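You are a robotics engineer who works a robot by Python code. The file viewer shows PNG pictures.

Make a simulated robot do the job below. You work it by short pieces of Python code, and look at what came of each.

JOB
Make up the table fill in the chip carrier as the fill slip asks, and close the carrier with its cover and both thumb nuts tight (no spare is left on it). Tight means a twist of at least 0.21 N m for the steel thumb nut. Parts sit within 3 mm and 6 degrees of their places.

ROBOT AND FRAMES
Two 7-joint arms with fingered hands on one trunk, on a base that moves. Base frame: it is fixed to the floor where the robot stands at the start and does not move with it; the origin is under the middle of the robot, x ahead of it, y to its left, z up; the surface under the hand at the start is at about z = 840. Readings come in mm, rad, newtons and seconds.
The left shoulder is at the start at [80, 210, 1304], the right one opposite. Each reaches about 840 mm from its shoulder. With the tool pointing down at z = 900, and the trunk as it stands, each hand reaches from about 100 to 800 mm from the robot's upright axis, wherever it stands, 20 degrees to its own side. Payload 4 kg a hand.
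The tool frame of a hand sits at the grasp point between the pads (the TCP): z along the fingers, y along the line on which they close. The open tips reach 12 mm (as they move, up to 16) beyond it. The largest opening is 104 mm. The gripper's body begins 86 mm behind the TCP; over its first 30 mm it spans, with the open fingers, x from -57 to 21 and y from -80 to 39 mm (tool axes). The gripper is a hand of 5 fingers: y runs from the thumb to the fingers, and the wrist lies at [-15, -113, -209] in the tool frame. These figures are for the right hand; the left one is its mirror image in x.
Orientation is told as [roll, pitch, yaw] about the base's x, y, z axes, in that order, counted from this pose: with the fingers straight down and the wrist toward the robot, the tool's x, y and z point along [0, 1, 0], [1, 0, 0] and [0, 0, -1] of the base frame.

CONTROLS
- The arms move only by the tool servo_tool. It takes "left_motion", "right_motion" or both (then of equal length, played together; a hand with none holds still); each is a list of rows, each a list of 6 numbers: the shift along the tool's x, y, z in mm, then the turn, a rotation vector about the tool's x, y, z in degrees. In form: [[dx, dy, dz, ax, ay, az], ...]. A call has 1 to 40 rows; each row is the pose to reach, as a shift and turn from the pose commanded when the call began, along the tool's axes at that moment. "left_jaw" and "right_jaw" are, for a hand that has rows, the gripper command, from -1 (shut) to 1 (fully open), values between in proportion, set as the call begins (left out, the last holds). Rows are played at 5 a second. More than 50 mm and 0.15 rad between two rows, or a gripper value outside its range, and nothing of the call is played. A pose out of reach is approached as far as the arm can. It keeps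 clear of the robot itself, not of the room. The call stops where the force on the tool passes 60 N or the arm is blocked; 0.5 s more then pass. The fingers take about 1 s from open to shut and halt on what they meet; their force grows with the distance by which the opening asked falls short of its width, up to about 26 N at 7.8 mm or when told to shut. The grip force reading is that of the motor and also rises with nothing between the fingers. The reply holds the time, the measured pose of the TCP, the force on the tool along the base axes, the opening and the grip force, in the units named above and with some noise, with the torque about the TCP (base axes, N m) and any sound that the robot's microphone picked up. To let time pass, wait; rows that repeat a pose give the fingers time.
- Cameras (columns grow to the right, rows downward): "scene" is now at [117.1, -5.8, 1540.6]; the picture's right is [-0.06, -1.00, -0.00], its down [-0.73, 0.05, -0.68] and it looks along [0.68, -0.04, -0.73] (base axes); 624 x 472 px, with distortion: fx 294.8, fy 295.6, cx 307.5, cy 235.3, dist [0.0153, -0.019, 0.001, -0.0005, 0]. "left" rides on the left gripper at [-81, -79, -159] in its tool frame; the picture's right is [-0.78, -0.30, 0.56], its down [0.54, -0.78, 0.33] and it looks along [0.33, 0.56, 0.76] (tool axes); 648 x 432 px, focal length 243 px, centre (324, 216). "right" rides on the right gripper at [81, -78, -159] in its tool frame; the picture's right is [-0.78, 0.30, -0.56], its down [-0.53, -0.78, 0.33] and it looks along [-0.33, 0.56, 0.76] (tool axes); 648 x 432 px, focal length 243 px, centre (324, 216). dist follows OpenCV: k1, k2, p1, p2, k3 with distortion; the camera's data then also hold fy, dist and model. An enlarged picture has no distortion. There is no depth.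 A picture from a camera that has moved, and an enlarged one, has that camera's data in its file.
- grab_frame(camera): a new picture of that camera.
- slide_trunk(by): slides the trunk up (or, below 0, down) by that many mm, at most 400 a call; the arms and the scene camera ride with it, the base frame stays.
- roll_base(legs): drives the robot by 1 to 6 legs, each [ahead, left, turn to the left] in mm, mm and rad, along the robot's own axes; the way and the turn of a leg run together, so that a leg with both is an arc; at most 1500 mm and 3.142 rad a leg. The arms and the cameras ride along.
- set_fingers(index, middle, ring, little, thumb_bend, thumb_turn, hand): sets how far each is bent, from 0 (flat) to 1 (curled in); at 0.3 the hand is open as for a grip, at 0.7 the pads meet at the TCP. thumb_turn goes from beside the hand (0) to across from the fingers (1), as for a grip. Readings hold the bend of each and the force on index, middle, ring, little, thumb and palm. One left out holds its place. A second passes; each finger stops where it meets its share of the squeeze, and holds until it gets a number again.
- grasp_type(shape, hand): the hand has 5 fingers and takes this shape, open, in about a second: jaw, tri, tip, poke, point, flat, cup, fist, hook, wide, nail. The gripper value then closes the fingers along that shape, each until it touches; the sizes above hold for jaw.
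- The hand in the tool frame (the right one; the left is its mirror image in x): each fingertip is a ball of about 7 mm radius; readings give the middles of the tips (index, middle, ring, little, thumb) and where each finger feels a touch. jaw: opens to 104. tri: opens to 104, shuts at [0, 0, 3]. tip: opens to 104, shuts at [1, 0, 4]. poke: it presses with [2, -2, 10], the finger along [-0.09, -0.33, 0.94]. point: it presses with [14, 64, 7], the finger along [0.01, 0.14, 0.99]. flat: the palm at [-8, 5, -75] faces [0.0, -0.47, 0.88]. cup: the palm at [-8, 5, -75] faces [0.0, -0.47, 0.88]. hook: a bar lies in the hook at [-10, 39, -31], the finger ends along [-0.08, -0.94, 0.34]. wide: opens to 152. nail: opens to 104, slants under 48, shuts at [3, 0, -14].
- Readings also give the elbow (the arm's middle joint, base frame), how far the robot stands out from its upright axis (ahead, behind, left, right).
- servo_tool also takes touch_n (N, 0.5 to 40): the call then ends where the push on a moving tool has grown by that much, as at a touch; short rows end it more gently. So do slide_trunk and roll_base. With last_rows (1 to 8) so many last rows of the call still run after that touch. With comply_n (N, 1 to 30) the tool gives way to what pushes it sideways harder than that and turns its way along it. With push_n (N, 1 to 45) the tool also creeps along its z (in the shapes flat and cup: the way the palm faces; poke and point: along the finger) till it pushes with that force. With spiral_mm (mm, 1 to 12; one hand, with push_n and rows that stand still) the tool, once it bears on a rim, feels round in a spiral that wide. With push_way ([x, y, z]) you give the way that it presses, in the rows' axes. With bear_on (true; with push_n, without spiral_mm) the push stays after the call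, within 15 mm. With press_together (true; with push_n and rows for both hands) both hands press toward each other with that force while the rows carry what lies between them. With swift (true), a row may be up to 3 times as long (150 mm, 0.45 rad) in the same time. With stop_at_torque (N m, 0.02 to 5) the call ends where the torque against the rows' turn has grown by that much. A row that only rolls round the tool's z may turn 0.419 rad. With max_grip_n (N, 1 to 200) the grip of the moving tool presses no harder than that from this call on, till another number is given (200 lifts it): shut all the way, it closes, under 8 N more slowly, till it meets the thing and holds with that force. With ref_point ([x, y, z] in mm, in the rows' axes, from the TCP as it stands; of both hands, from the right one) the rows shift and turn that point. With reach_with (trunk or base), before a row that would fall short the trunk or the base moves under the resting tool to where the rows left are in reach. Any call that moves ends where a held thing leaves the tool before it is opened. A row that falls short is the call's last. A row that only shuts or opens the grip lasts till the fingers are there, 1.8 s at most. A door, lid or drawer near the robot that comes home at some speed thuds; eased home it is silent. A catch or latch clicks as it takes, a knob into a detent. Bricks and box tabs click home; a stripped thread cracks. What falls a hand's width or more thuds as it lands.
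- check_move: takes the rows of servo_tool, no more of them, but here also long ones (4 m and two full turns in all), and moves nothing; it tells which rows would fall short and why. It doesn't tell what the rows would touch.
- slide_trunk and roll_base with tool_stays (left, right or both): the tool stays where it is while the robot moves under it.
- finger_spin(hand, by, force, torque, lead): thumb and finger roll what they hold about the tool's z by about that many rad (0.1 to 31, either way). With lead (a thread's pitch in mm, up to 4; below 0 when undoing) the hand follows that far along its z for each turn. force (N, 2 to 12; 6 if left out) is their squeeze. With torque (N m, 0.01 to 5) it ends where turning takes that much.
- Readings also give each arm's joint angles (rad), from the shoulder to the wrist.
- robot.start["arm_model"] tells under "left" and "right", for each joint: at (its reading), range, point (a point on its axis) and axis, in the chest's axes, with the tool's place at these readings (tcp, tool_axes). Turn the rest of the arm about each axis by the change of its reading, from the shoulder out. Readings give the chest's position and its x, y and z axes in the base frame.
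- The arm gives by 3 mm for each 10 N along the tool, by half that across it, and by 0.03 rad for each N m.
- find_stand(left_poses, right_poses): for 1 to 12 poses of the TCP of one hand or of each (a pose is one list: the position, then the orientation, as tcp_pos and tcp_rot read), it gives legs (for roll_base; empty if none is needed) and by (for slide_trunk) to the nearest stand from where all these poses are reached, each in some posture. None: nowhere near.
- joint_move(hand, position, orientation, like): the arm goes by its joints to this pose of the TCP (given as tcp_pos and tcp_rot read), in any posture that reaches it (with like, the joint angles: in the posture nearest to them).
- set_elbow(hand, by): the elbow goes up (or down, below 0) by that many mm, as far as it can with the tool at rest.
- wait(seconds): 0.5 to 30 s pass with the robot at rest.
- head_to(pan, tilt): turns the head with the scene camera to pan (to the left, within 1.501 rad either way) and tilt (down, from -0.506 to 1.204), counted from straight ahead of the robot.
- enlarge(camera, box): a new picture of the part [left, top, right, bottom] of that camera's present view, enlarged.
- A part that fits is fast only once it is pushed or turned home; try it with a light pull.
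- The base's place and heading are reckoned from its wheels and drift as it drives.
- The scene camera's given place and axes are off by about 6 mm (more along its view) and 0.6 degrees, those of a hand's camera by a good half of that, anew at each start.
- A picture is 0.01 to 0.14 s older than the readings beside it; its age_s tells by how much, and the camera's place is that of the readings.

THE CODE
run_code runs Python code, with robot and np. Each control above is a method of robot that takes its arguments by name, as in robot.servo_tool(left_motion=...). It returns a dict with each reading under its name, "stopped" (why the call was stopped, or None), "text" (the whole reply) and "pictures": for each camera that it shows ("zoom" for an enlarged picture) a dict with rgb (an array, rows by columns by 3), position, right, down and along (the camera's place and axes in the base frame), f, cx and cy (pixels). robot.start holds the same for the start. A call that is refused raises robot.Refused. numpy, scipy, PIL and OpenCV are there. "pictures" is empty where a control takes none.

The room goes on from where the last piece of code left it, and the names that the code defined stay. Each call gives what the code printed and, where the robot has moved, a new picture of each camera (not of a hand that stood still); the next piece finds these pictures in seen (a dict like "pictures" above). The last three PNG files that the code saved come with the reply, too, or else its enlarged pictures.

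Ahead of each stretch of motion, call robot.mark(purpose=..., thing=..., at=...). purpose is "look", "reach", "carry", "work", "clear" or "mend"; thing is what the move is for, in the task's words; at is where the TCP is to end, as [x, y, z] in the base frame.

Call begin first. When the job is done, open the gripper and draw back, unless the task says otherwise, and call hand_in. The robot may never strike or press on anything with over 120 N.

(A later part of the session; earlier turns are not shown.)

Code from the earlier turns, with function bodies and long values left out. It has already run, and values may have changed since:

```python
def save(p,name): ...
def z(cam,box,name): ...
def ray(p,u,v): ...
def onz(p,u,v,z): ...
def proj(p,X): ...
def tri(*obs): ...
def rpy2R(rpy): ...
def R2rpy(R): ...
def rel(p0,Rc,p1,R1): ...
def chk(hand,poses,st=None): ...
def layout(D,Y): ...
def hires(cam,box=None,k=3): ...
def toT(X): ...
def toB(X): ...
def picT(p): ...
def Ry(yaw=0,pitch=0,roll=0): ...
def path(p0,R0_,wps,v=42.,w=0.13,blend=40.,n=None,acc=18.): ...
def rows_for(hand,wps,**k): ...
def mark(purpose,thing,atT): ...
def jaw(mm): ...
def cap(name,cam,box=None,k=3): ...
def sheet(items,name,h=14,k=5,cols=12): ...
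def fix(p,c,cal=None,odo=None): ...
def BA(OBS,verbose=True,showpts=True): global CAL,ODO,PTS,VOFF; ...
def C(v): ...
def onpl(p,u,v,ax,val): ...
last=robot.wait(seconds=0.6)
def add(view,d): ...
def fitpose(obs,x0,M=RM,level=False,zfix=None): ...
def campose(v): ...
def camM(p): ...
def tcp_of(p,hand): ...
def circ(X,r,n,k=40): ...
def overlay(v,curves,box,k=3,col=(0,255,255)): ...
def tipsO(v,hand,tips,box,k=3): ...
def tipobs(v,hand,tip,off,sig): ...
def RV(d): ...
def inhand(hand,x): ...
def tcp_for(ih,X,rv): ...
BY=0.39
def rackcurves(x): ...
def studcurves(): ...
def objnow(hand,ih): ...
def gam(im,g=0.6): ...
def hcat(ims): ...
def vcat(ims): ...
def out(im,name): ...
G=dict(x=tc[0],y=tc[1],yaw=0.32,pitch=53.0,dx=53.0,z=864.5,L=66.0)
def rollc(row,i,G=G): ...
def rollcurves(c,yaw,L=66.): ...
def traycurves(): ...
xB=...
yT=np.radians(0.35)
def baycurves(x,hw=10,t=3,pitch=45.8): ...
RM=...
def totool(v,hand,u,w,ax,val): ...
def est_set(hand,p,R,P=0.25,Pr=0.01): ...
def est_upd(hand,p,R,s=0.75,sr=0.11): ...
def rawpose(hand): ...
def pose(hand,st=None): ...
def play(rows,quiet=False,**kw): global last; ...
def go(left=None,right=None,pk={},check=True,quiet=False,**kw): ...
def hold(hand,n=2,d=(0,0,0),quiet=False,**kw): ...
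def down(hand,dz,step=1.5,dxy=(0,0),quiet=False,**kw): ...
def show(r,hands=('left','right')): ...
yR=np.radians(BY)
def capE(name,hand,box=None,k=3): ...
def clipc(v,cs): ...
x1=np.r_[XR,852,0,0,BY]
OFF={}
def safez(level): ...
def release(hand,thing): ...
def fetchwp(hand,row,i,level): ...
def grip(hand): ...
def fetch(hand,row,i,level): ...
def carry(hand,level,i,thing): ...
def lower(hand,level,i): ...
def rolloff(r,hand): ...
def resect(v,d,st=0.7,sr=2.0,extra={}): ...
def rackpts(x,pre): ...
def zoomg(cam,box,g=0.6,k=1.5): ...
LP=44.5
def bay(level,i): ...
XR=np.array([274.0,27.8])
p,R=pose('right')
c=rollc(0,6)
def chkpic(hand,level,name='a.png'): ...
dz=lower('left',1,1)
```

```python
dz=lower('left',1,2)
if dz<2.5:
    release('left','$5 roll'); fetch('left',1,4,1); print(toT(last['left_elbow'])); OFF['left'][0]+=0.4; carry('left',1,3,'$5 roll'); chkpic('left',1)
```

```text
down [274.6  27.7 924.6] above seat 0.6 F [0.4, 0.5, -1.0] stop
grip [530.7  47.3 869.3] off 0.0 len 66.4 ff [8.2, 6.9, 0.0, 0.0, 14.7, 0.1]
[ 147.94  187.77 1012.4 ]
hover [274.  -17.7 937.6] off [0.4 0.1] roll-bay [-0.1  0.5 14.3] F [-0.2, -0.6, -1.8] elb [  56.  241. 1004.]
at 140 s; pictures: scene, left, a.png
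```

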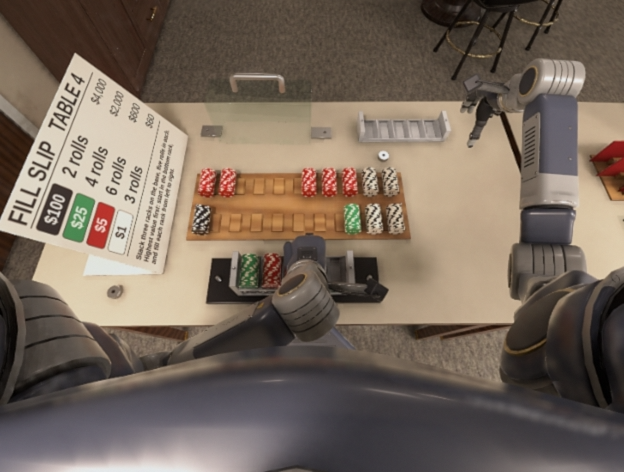

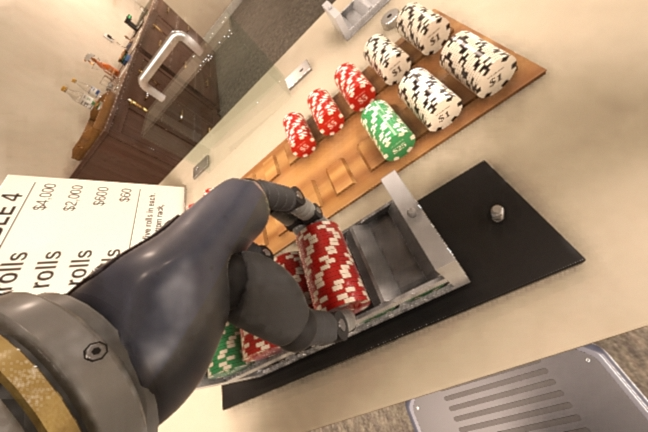

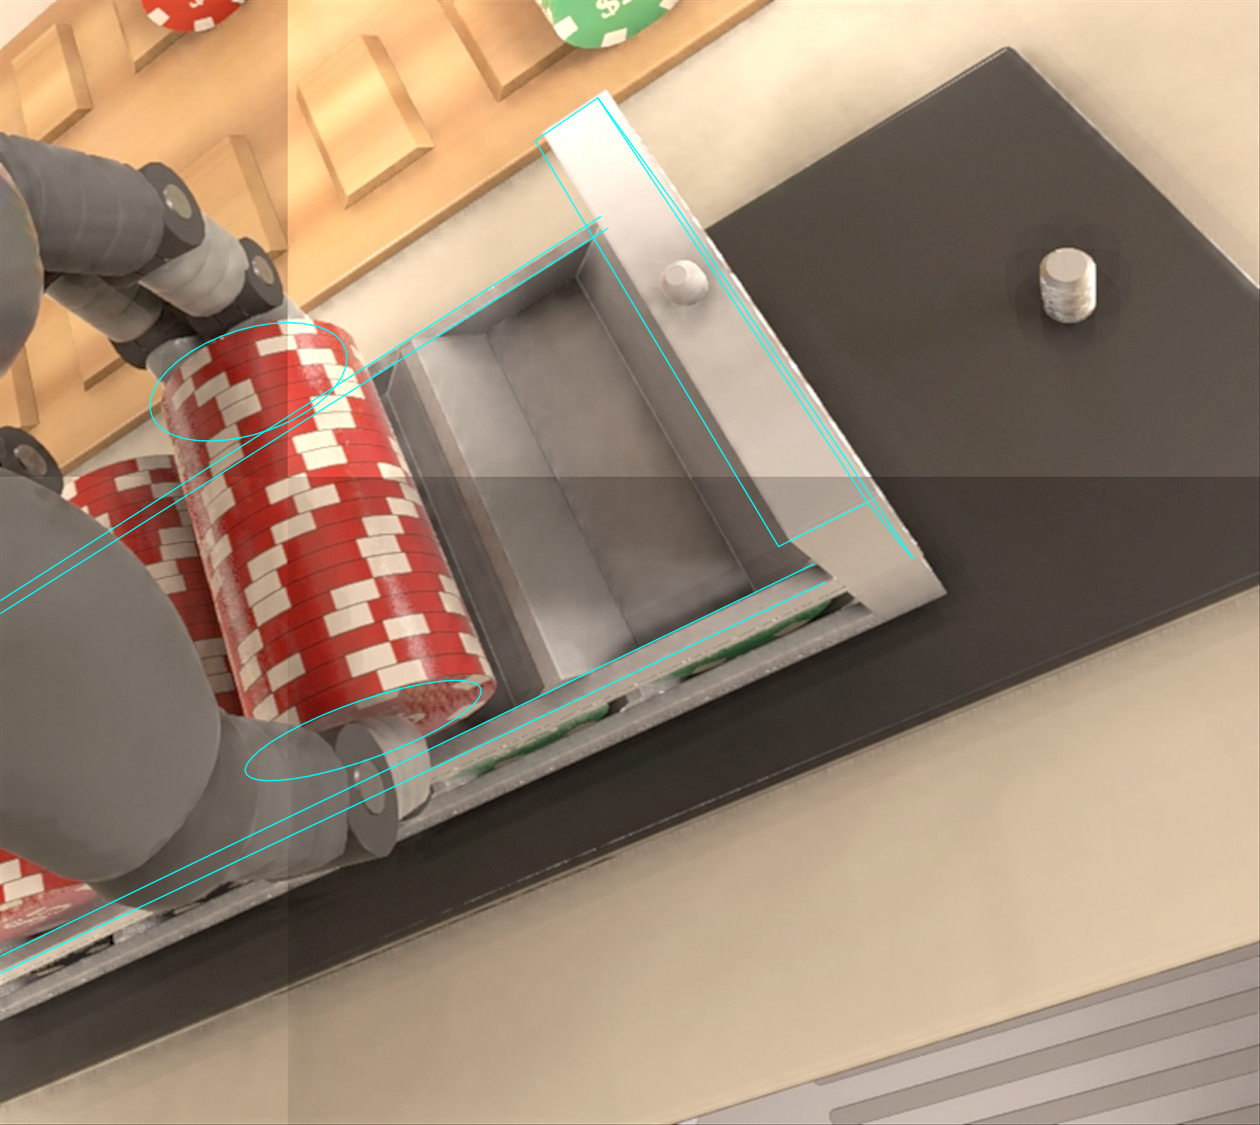

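```python
dz=lower('left',1,3)
if dz<2.5:
    G['y']=18.8
    release('left','$5 roll'); fetch('left',1,5,1); print(toT(last['left_elbow'])); OFF['left'][0]+=0.4; carry('left',1,4,'$5 roll'); chkpic('left',1)
```

```text
down [274.  -18.4 923.7] above seat 0.5 F [-0.3, -0.5, -0.2] stop
grip [530.7  -8.8 868.3] off 0.9 len 66.3 ff [6.3, 8.3, 0.0, 0.1, 14.0, 0.0]
[ 171.5   173.99 1019.  ]
hover [273.4 -63.7 936.2] off [1.3 0.2] roll-bay [-0.4  0.6 12.9] F [0.4, -0.4, -2.3] elb [  94.  208. 1003.]
at 152 s; pictures: scene, left, a.png
```

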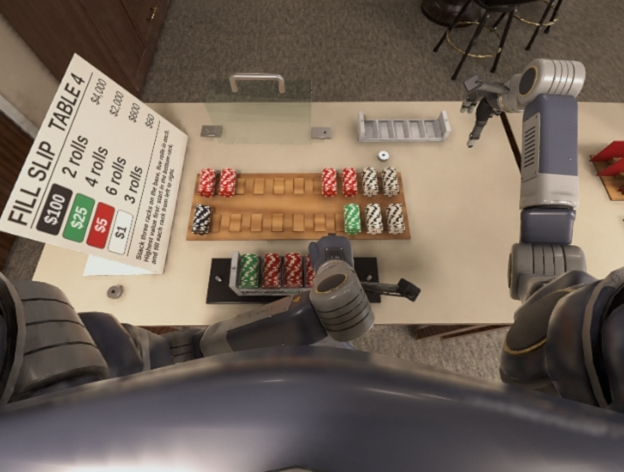

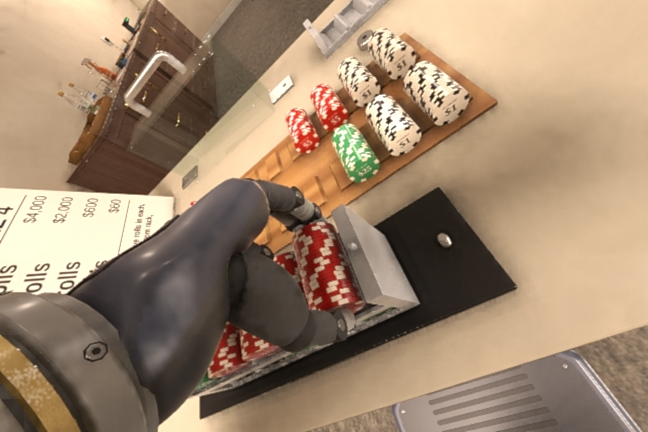

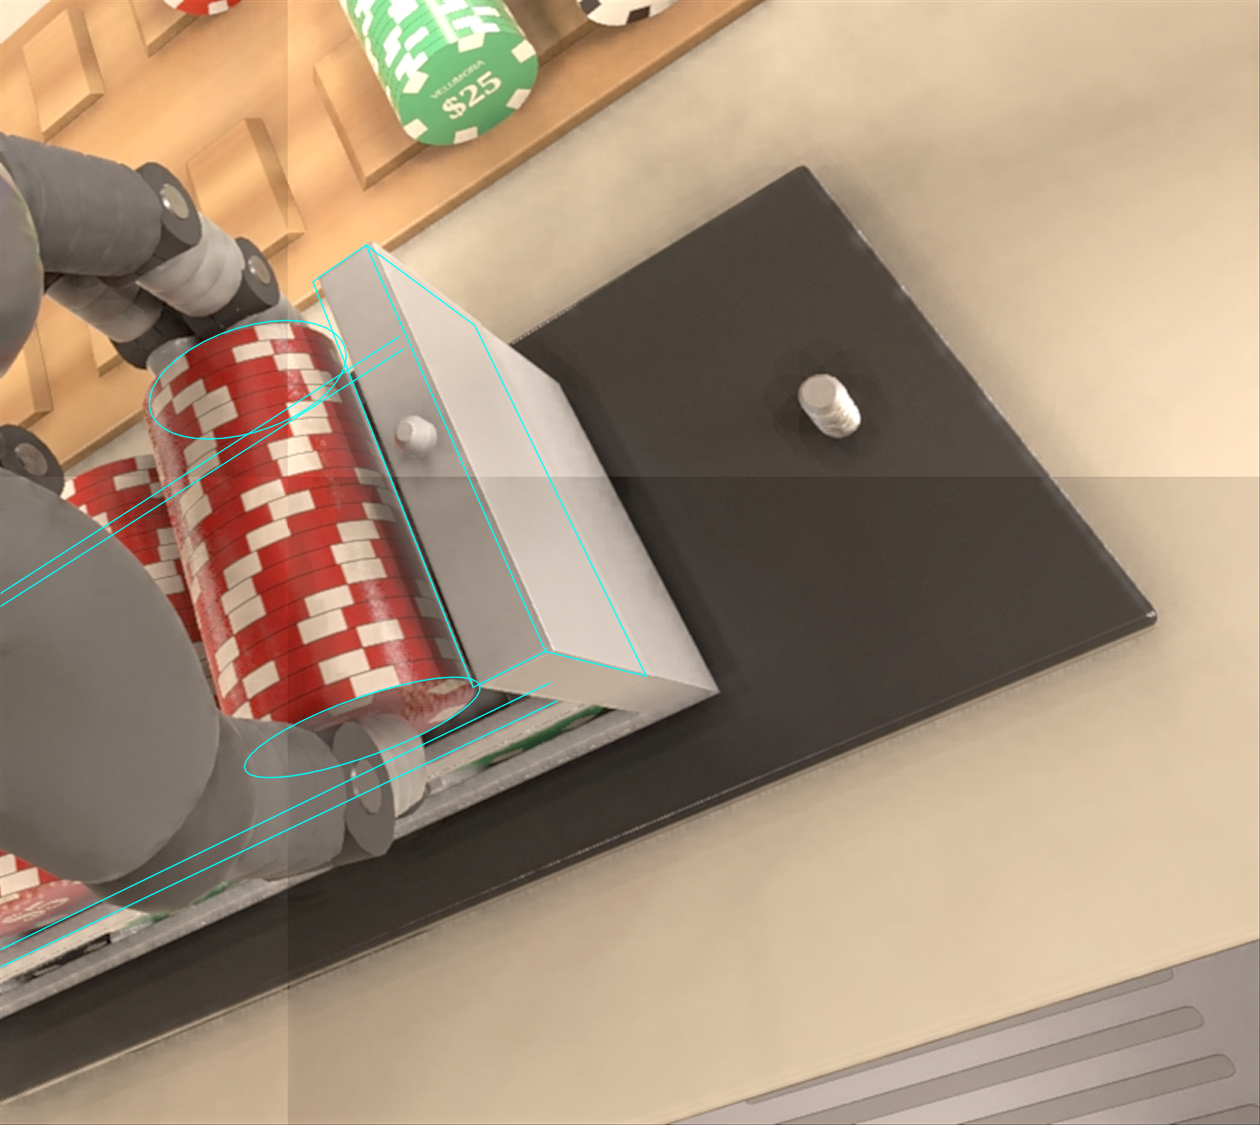

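```python
dz=lower('left',1,4)
if dz<2.5: release('left','$5 roll')
capE('r15','right',[30,40,330,250],4)
out(overlay('r15',clipc('r15',rackcurves(xB)+[circ(PTS['nutR'],14.5,[0,0,1]),circ(PTS['nutR'],4,[0,0,1])]),[0,0,1200,840],1.4),'a.png')
```

```text
down [274.4 -64.2 921.8] above seat -0.5 F [-0.2, 0.2, -0.6] stop
at 156 s; pictures: scene, left, a.png
```

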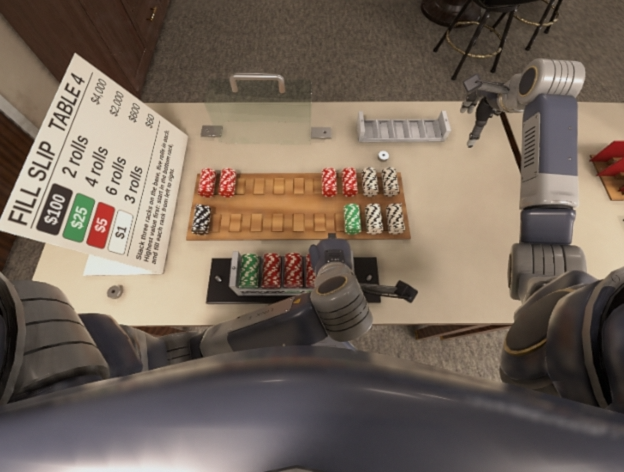

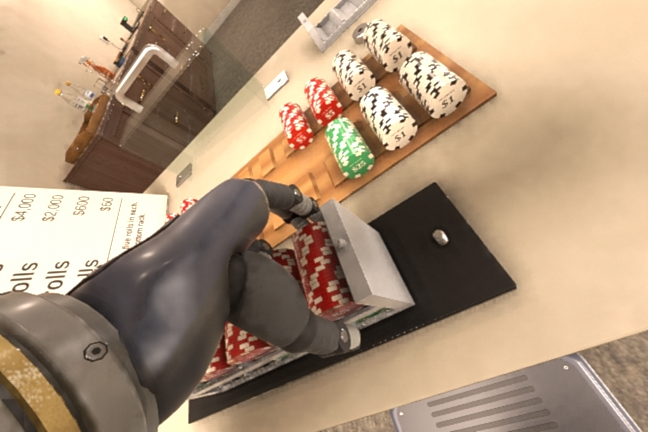

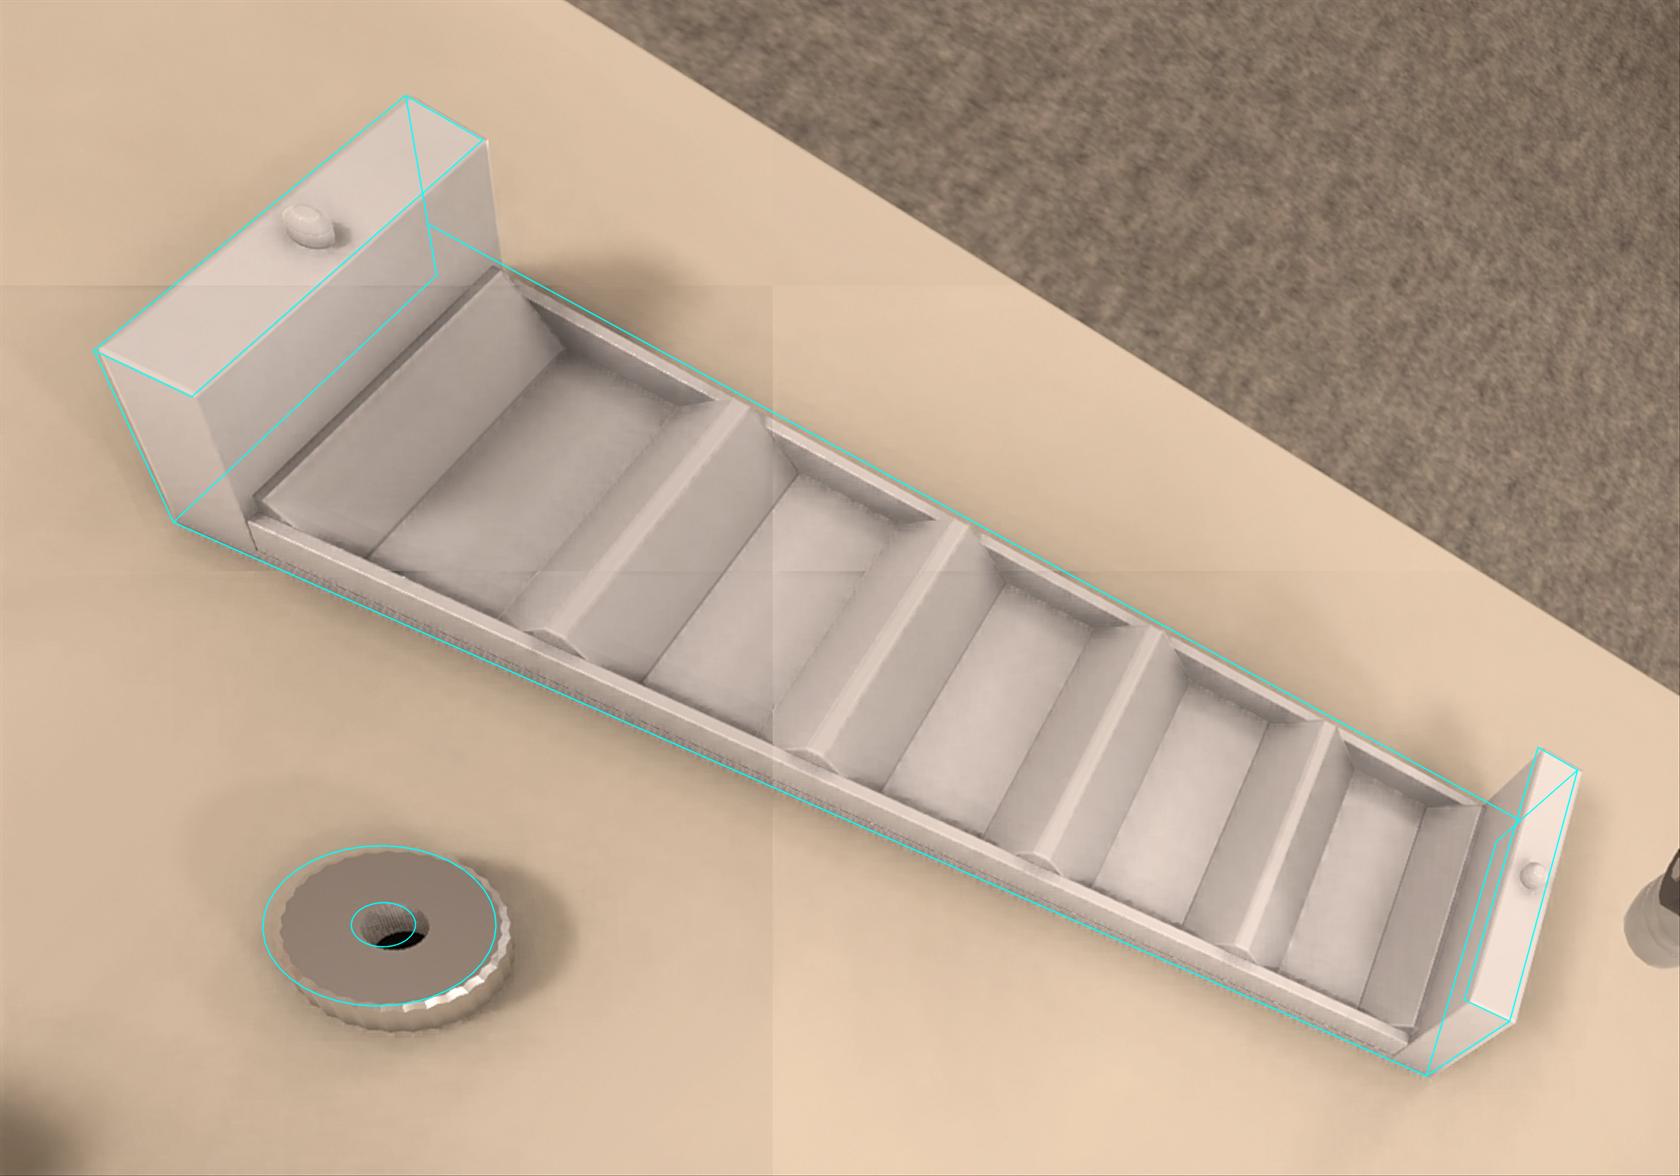

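```python
p,R=pose('left'); yB=np.radians(xB[5])
mark('reach','third rack',[xB[0],xB[1],854])
go(left=[([p[0],p[1],990],R,25),([380,60,1015],Ry(0)),([350,280,1050],Ry(0))],right=[([xB[0]-3,xB[1],940],Ry(yB),45),([xB[0],xB[1],854.2],Ry(yB))],pk=dict(v=34,acc=10))
print(last['chest position'],last['right_joint angles'],last['trunk travel left (down, up)'],pose('right')[0])
capE('r16','right',[0,60,430,400],3)
out(overlay('r16',clipc('r16',rackcurves(xB)),[200,0,1290,1020],1.2),'a.png')
x2=np.r_[XR,852+LP,0,0,BY]
cap('s16','scene',[200,235,392,312],6); out(overlay('s16',rackcurves(x2)[:4]+[c for i in range(5) for c in rollcurves(bay(1,i),BY)],[0,50,1150,430],1.6),'b.png')
```

```text
t=159.9 
  left T [ 349.7  280.2 1050.9] rpy [ 0.   -0.06 -0.17] F [0.0, -0.1, -0.1] M [-0.03, -0.01, -0.01] open 82.7 ff [0.0, 0.0, 0.1, 0.0, 0.1] elb [ 106.  203. 1004.]
  right T [ 729.3 -280.7  853.7] rpy [-0.11 -0.06  0.29] F [0.2, -0.7, -0.1] M [0.02, -0.02, 0.0] open 90.6 ff [0.1, 0.1, 0.1, 0.0, 0.0] elb [ 321. -281. 1142.]
[318.7, 30.2, 1302.1] [0.227, 1.052, -0.607, 0.25, 0.635, -0.618, -0.143] [-678.0, 162.0] [ 729.23 -280.12  853.57]
at 160 s; pictures: scene, right, left, a.png, b.png
```

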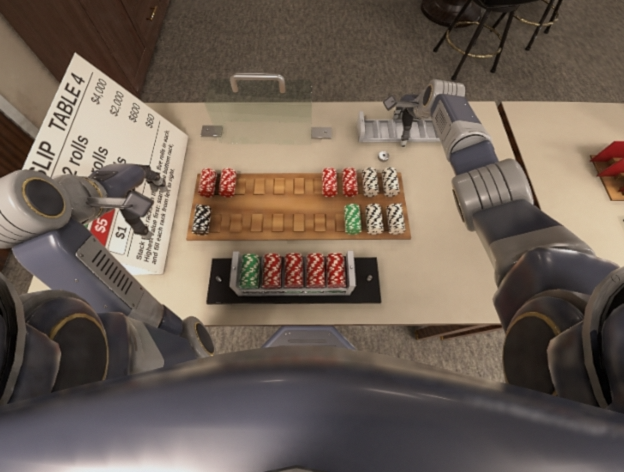

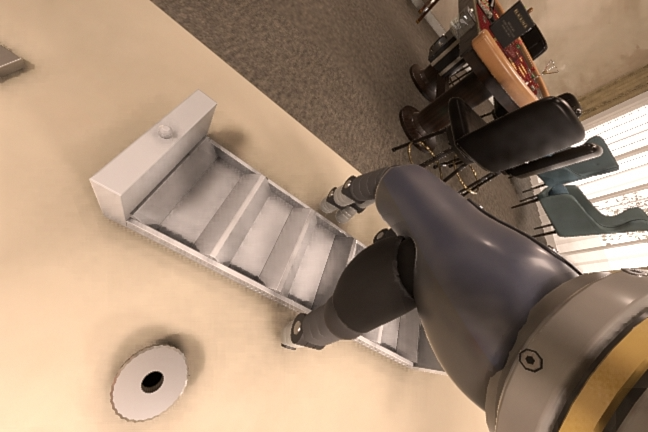

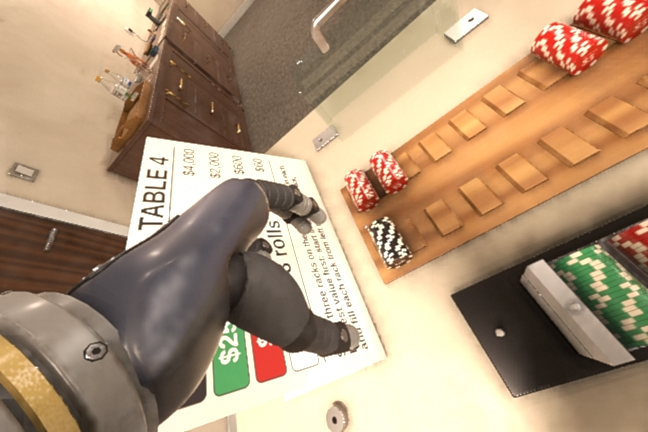

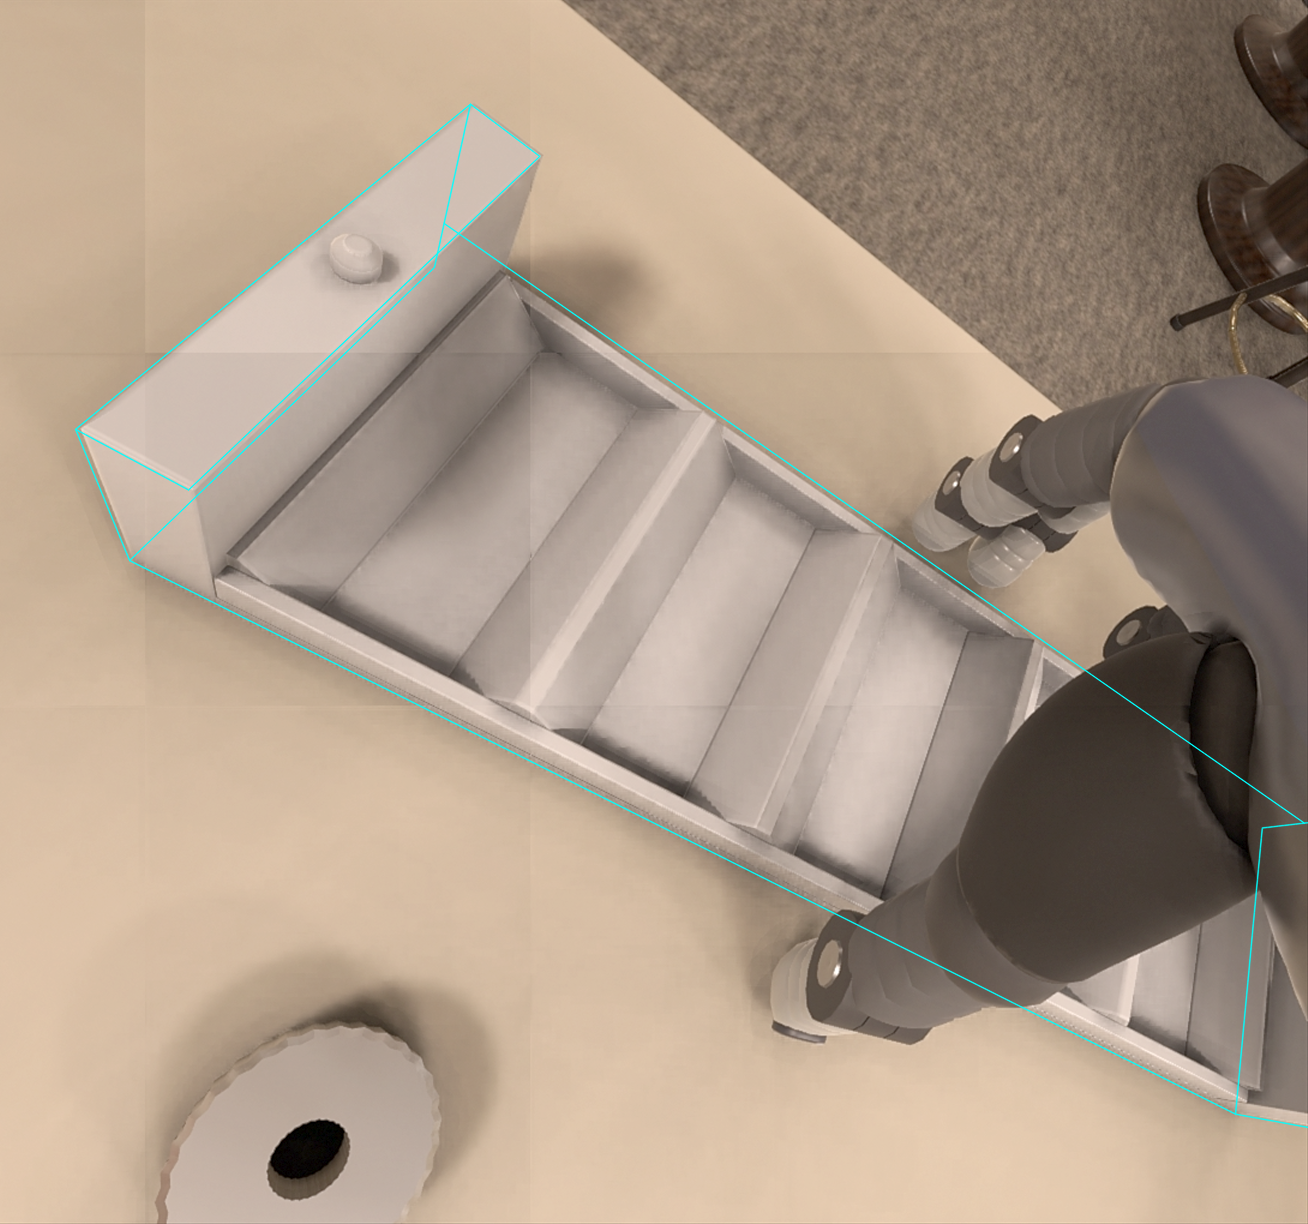

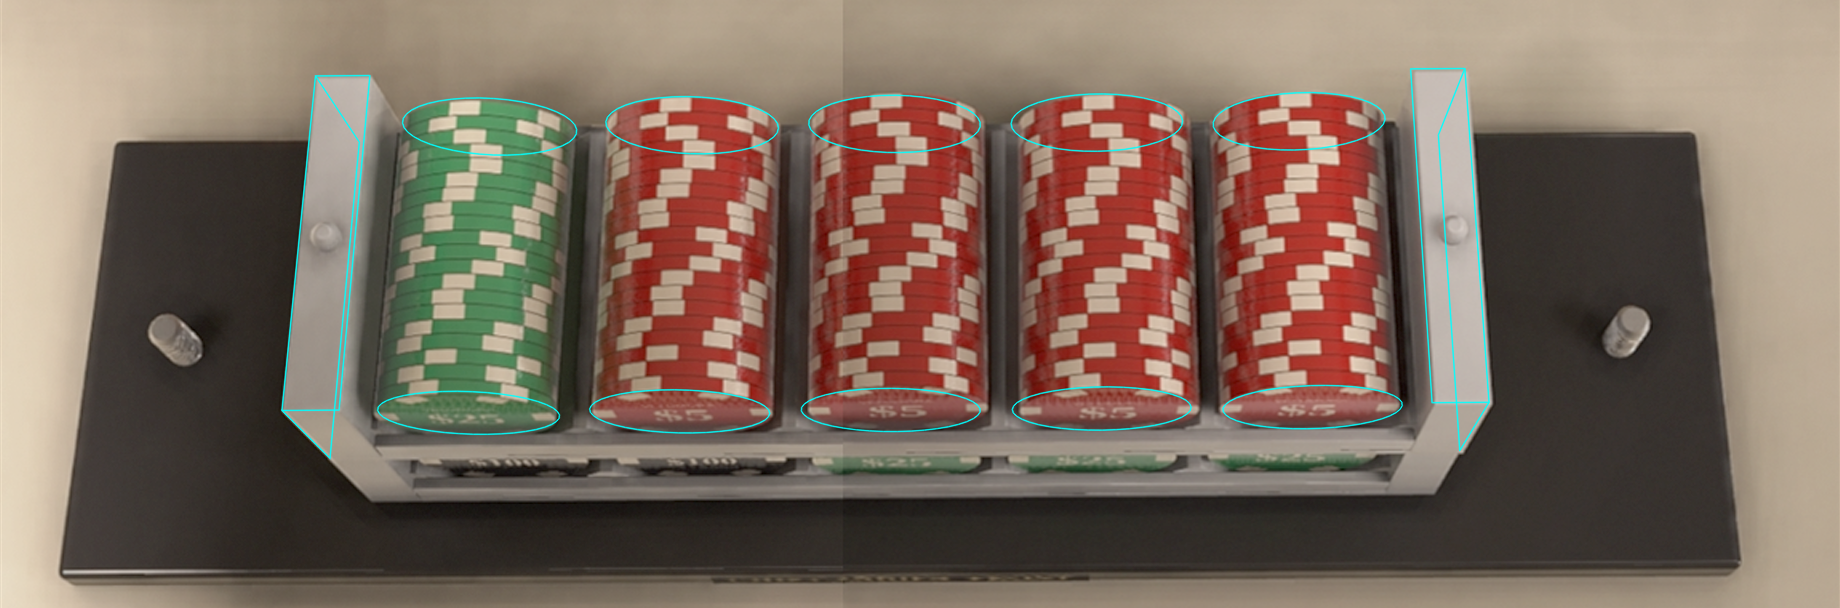

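```python
hold('right',1,(0,0,0.7),right_jaw=-1,max_grip_n=22); print(last['right_fingertips'])
ff=last['right_finger forces']
if ff[0]>3 and ff[1]>3 and ff[4]>8:
    t=last['right_touch']; o=((t[0][1]+t[1][1])/2+t[4][1])/2
    p,R=pose('right'); zin=p[2]-840; print(p,o,zin); Z3=852+2*LP
    mark('carry','third rack',[XR[0]-o,XR[1],Z3+zin])
    go(right=[([p[0]-3,p[1],960],R,45),([430,-90,1005],Ry(yR),80),([XR[0]-o,XR[1],1000],Ry(yR),22),([XR[0]-o,XR[1],Z3+zin+12],Ry(yR))],pk=dict(v=34,acc=9))
    save(cap('s17','scene',[200,230,392,312],6),'a.png')
    save(capE('r17','right',[0,0,540,432]),'b.png')
    save(capE('l17','left',[420,170,648,410],3),'c.png')
```

```text
t=161.2 
  right T [ 728.9 -281.   853.2] rpy [-0.11 -0.06  0.29] F [-1.0, 0.5, 1.0] M [0.02, 0.0, 0.04] open 71.8 ff [2.4, 2.9, 0.0, 5.8, 0.0] elb [ 321. -281. 1142.]
   touch [[9.4, 38.2, 4.2], [-9.4, 37.6, 4.0], None, None, [-0.1, -37.3, 3.1]]
[[8.9, 43.2, 3.7], [-9.4, 43.6, 3.9], [-25.2, -7.1, -56.1], [-35.9, -8.3, -62.0], [0.4, -43.1, 2.7]]
at 161 s; pictures: scene, right
```

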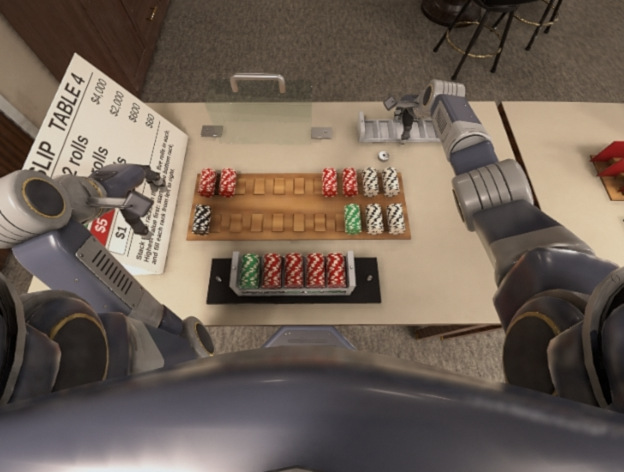

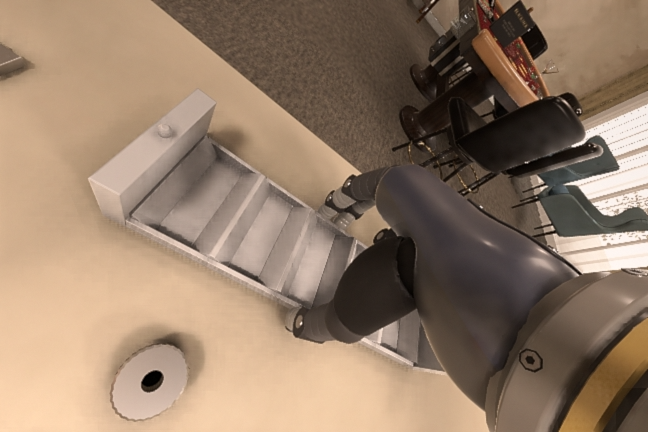

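```python
o=0.3; p,R=pose('right'); zin=p[2]-840; print(p,o,zin); Z3=852+2*LP
mark('carry','third rack',[XR[0]-o,XR[1],Z3+zin])
go(right=[([p[0]-3,p[1],960],R,45),([430,-90,1005],Ry(yR),80),([XR[0]-o,XR[1],1000],Ry(yR),22),([XR[0]-o,XR[1],Z3+zin+12],Ry(yR))],pk=dict(v=34,acc=7))
save(cap('s17','scene',[200,230,392,312],6),'a.png')
save(capE('r17','right',[0,0,540,432]),'b.png')
save(capE('l17','left',[420,170,648,410],3),'c.png')
```

```text
[ 729.31 -280.11  852.73] 0.3 12.729650911151339
t=167.3 
  right T [272.2  26.6 965.2] rpy [0.29 0.06 0.74] F [-0.1, -0.2, -1.3] M [0.0, 0.0, 0.01] open 66.4 ff [9.9, 10.9, 0.0, 20.8, 0.0] elb [  94. -230. 1004.]
   touch [[9.5, 38.3, 4.8], [-7.6, 38.3, 3.9], None, None, [1.1, -36.7, 3.2]]
at 167 s; pictures: scene, right, a.png, b.png, c.png
```

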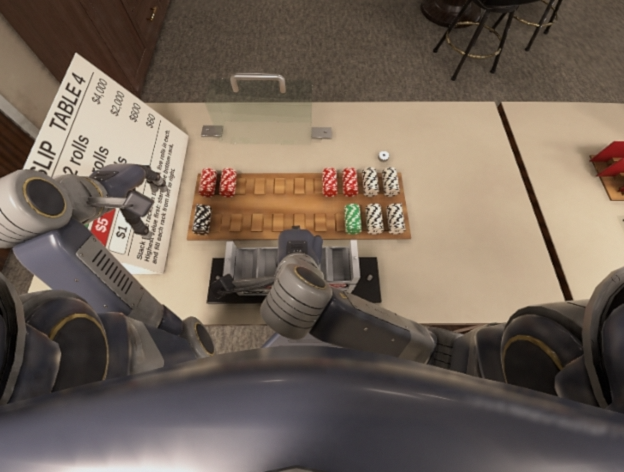

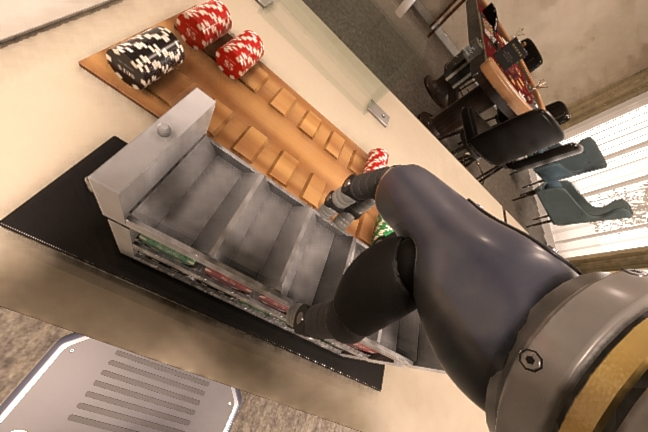

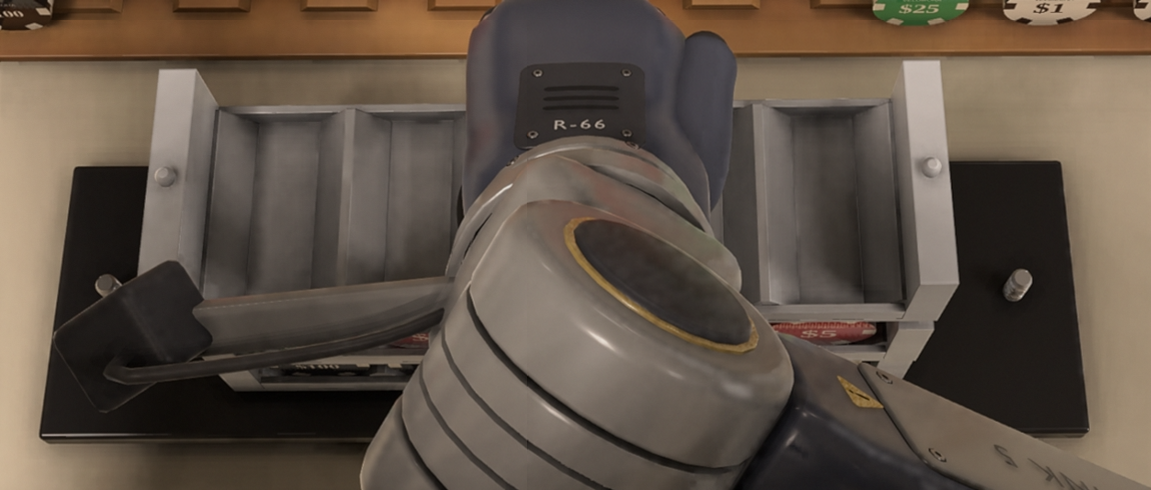

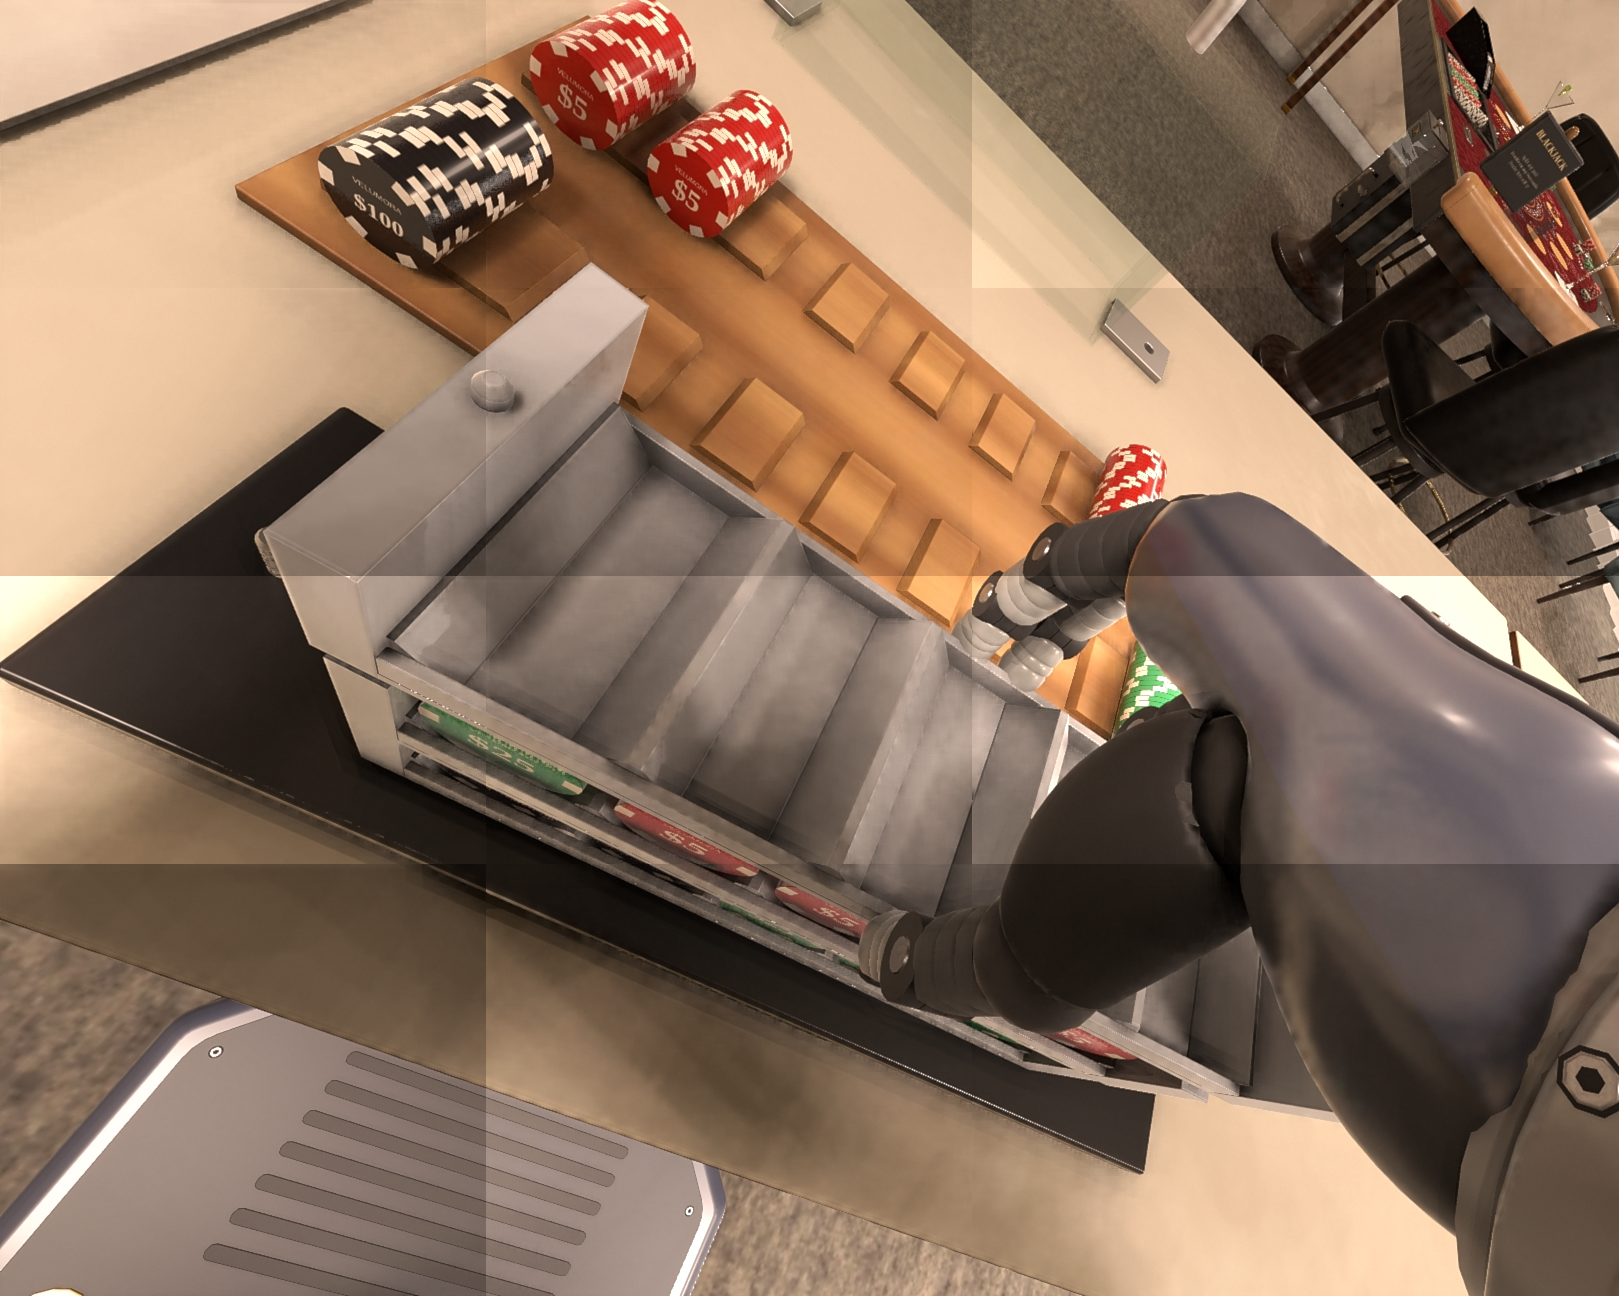

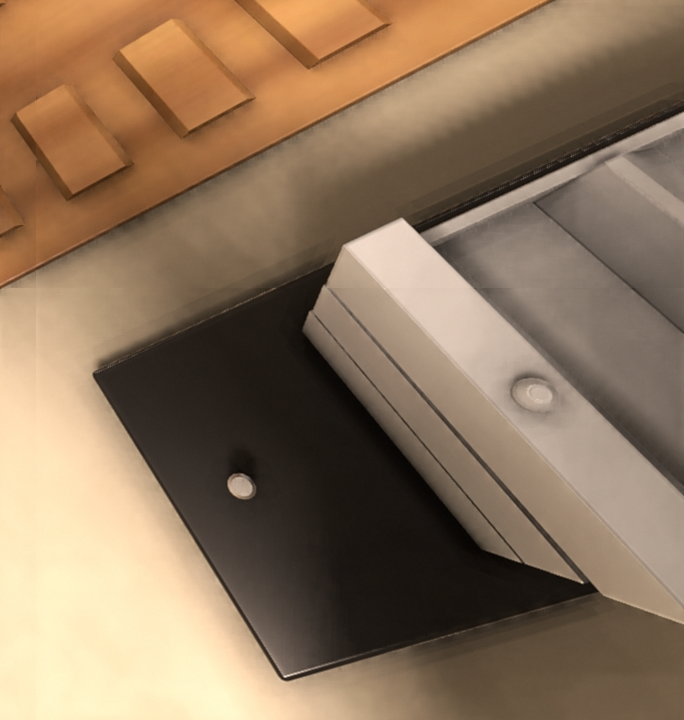

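```python
RM={n:(p[0],p[1],p[2]+0.5 if p[2]>10 else 0) for n,p in RM.items()}
x2=np.array([274.0,27.7,852+LP,0,0,BY]); E1={**rackpts(x1,'1'),**rackpts(x2,'2')}
resect('r17',{'bFL':(345,407),'bNR':(1143,1171),'trNL':(235,187),'tabR':(1148,348),'1NLb':(361,755),'2NL':(324,655)},extra=E1)
resect('l17',{'stL':(241,485),'bFL':(94,374),'bNL':(285,678),'1FLb':(303,329),'1NLb':(482,549),'2FL':(325,285),'2NL':(584,583)},extra=E1)
resect('s17',{'stR':(1021,277),'bFL':(75,168),'bFR':(1060,162),'bNR':(1088,432),'bNL':(40,437),'2NR':(935,328),'1NLb':(235,391)},extra=E1)
ob=dict(s17=dict(FL=(160,69),FL2=(196,69),FR2=(903,60),FR=(940,60),NR2=(919,284),NR=(959,284),NRb=(936,320),NR2b=(902,319)),
 r17=dict(FL=(590,262),FL2=(648,306),NL=(262,529),NL2=(355,581),NLb=(310,644),NL2b=(378,677)),
 l17=dict(FL=(344,245),FL2=(402,218),NLb=(603,595)))
xr=fitpose(ob,[274,28,953,0,0,0],M=RM); print(pose('right')[0],inhand('right',xr)[0])
```

```text
r17 off [-1.12  0.06  0.16 -0.25  0.87 -0.24] res [-1.2  1.2  0.2 -1.1  2.9 -0.1  0.7 -0.  -0.7 -0.1 -0.3 -0. ]
l17 off [-0.63  0.63  2.91 -2.78  0.15 -1.28] res [ 3.3  2.   1.8 -1.4  1.7  0.5 -0.5  0.1 -0.1 -0.5 -2.4 -0.9 -1.6  0.6]
s17 off [-0.35  0.17  0.78  0.45  0.21 -0.13] res [ 0.5  1.5  0.7  0.4 -0.4 -0.4  0.5 -2.2  1.5 -0.2 -2.2  0.9 -1.9 -0.3]
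   s17 {'FL': (-1.8, 0.6), 'FL2': (-0.9, 0.2), 'FR2': (-0.2, 0.1), 'FR': (-0.2, -0.3), 'NR2': (0.8, 0.9), 'NR': (-0.2, 0.4), 'NRb': (1.6, 0.5), 'NR2b': (-0.6, 2.0)}
   r17 {'FL': (-0.6, -0.0), 'FL2': (-0.8, -1.1), 'NL': (0.7, 1.5), 'NL2': (1.2, -0.6), 'NLb': (0.5, -1.7), 'NL2b': (1.4, -0.4)}
   l17 {'FL': (-1.2, 0.6), 'FL2': (-0.6, 0.1), 'NLb': (1.0, 1.6)}
pose [273.32  28.02 951.82  -0.36  -0.09   0.66] ± [0.14 0.09 0.31 0.16 0.15 0.06]
[273.02  27.33 965.21] [ 0.65  0.31 13.39]
at 167 s; pictures: none, as the robot has not moved
```

```python
ih=inhand('right',xr)
tg=tcp_for(ih,[273.9,27.7,Z3+7],[0,0,BY]); tg2=tcp_for(ih,[273.9,27.7,Z3-3],[0,0,BY])
mark('carry','third rack',tcp_for(ih,[273.9,27.7,Z3],[0,0,BY])[0])
P0=pose('right')
seq=path(*P0,[tg],v=3,acc=3,w=0.01)+[(tg[0]+(tg2[0]-tg[0])*k/7,tg[1]) for k in range(1,8)]
play({'right':[[float(x) for x in rel(*P0,p,R)] for p,R in seq]},touch_n=6)
print(objnow('right',ih))
mark('work','third rack',pose('right')[0])
hold('right',5,push_n=12,comply_n=2)
print(objnow('right',ih),pose('right')[0])
out(vcat([hcat([zoomg('right',[70,190,178,262]),zoomg('right',[340,320,448,392])]),hcat([zoomg('scene',[290,235,394,313]),zoomg('left',[490,230,648,390])])]),'a.png')
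```

```text
t=169.8 STOP: stopped in row 9 (right hand): the force on the tool changed by as much as was asked; the commanded pose now l
  right T [274.4  26.  955.6] rpy [0.17 0.06 0.23] F [0.0, -0.2, -0.6] M [-0.02, 0.0, 0.0] open 66.2 ff [10.1, 11.3, 0.0, 20.9, 0.1] elb [  78. -232. 1002.]
   touch [[8.9, 38.2, 4.5], [-8.4, 38.5, 4.4], None, None, [1.1, -36.9, 3.4]]
[274.11  27.38 941.47  -0.22  -0.02   0.3 ]
t=170.9 
  right T [274.4  26.7 954.9] rpy [ 0.52 -0.23  0.17] F [-0.9, -1.0, 10.5] M [0.03, 0.0, -0.02] open 65.7 ff [9.5, 11.4, 0.0, 21.3, 0.0] elb [  74. -231. 1005.]
   touch [[10.0, 37.6, 4.3], [-7.6, 37.2, 3.1], None, None, [-0.2, -36.3, 2.6]]
  > right_mean force: [-0.38, -0.28, 7.83]
[274.66  26.85 940.3   -0.14  -0.24   0.2 ] [274.31  26.1  953.68]
at 171 s; pictures: scene, right, a.png
```

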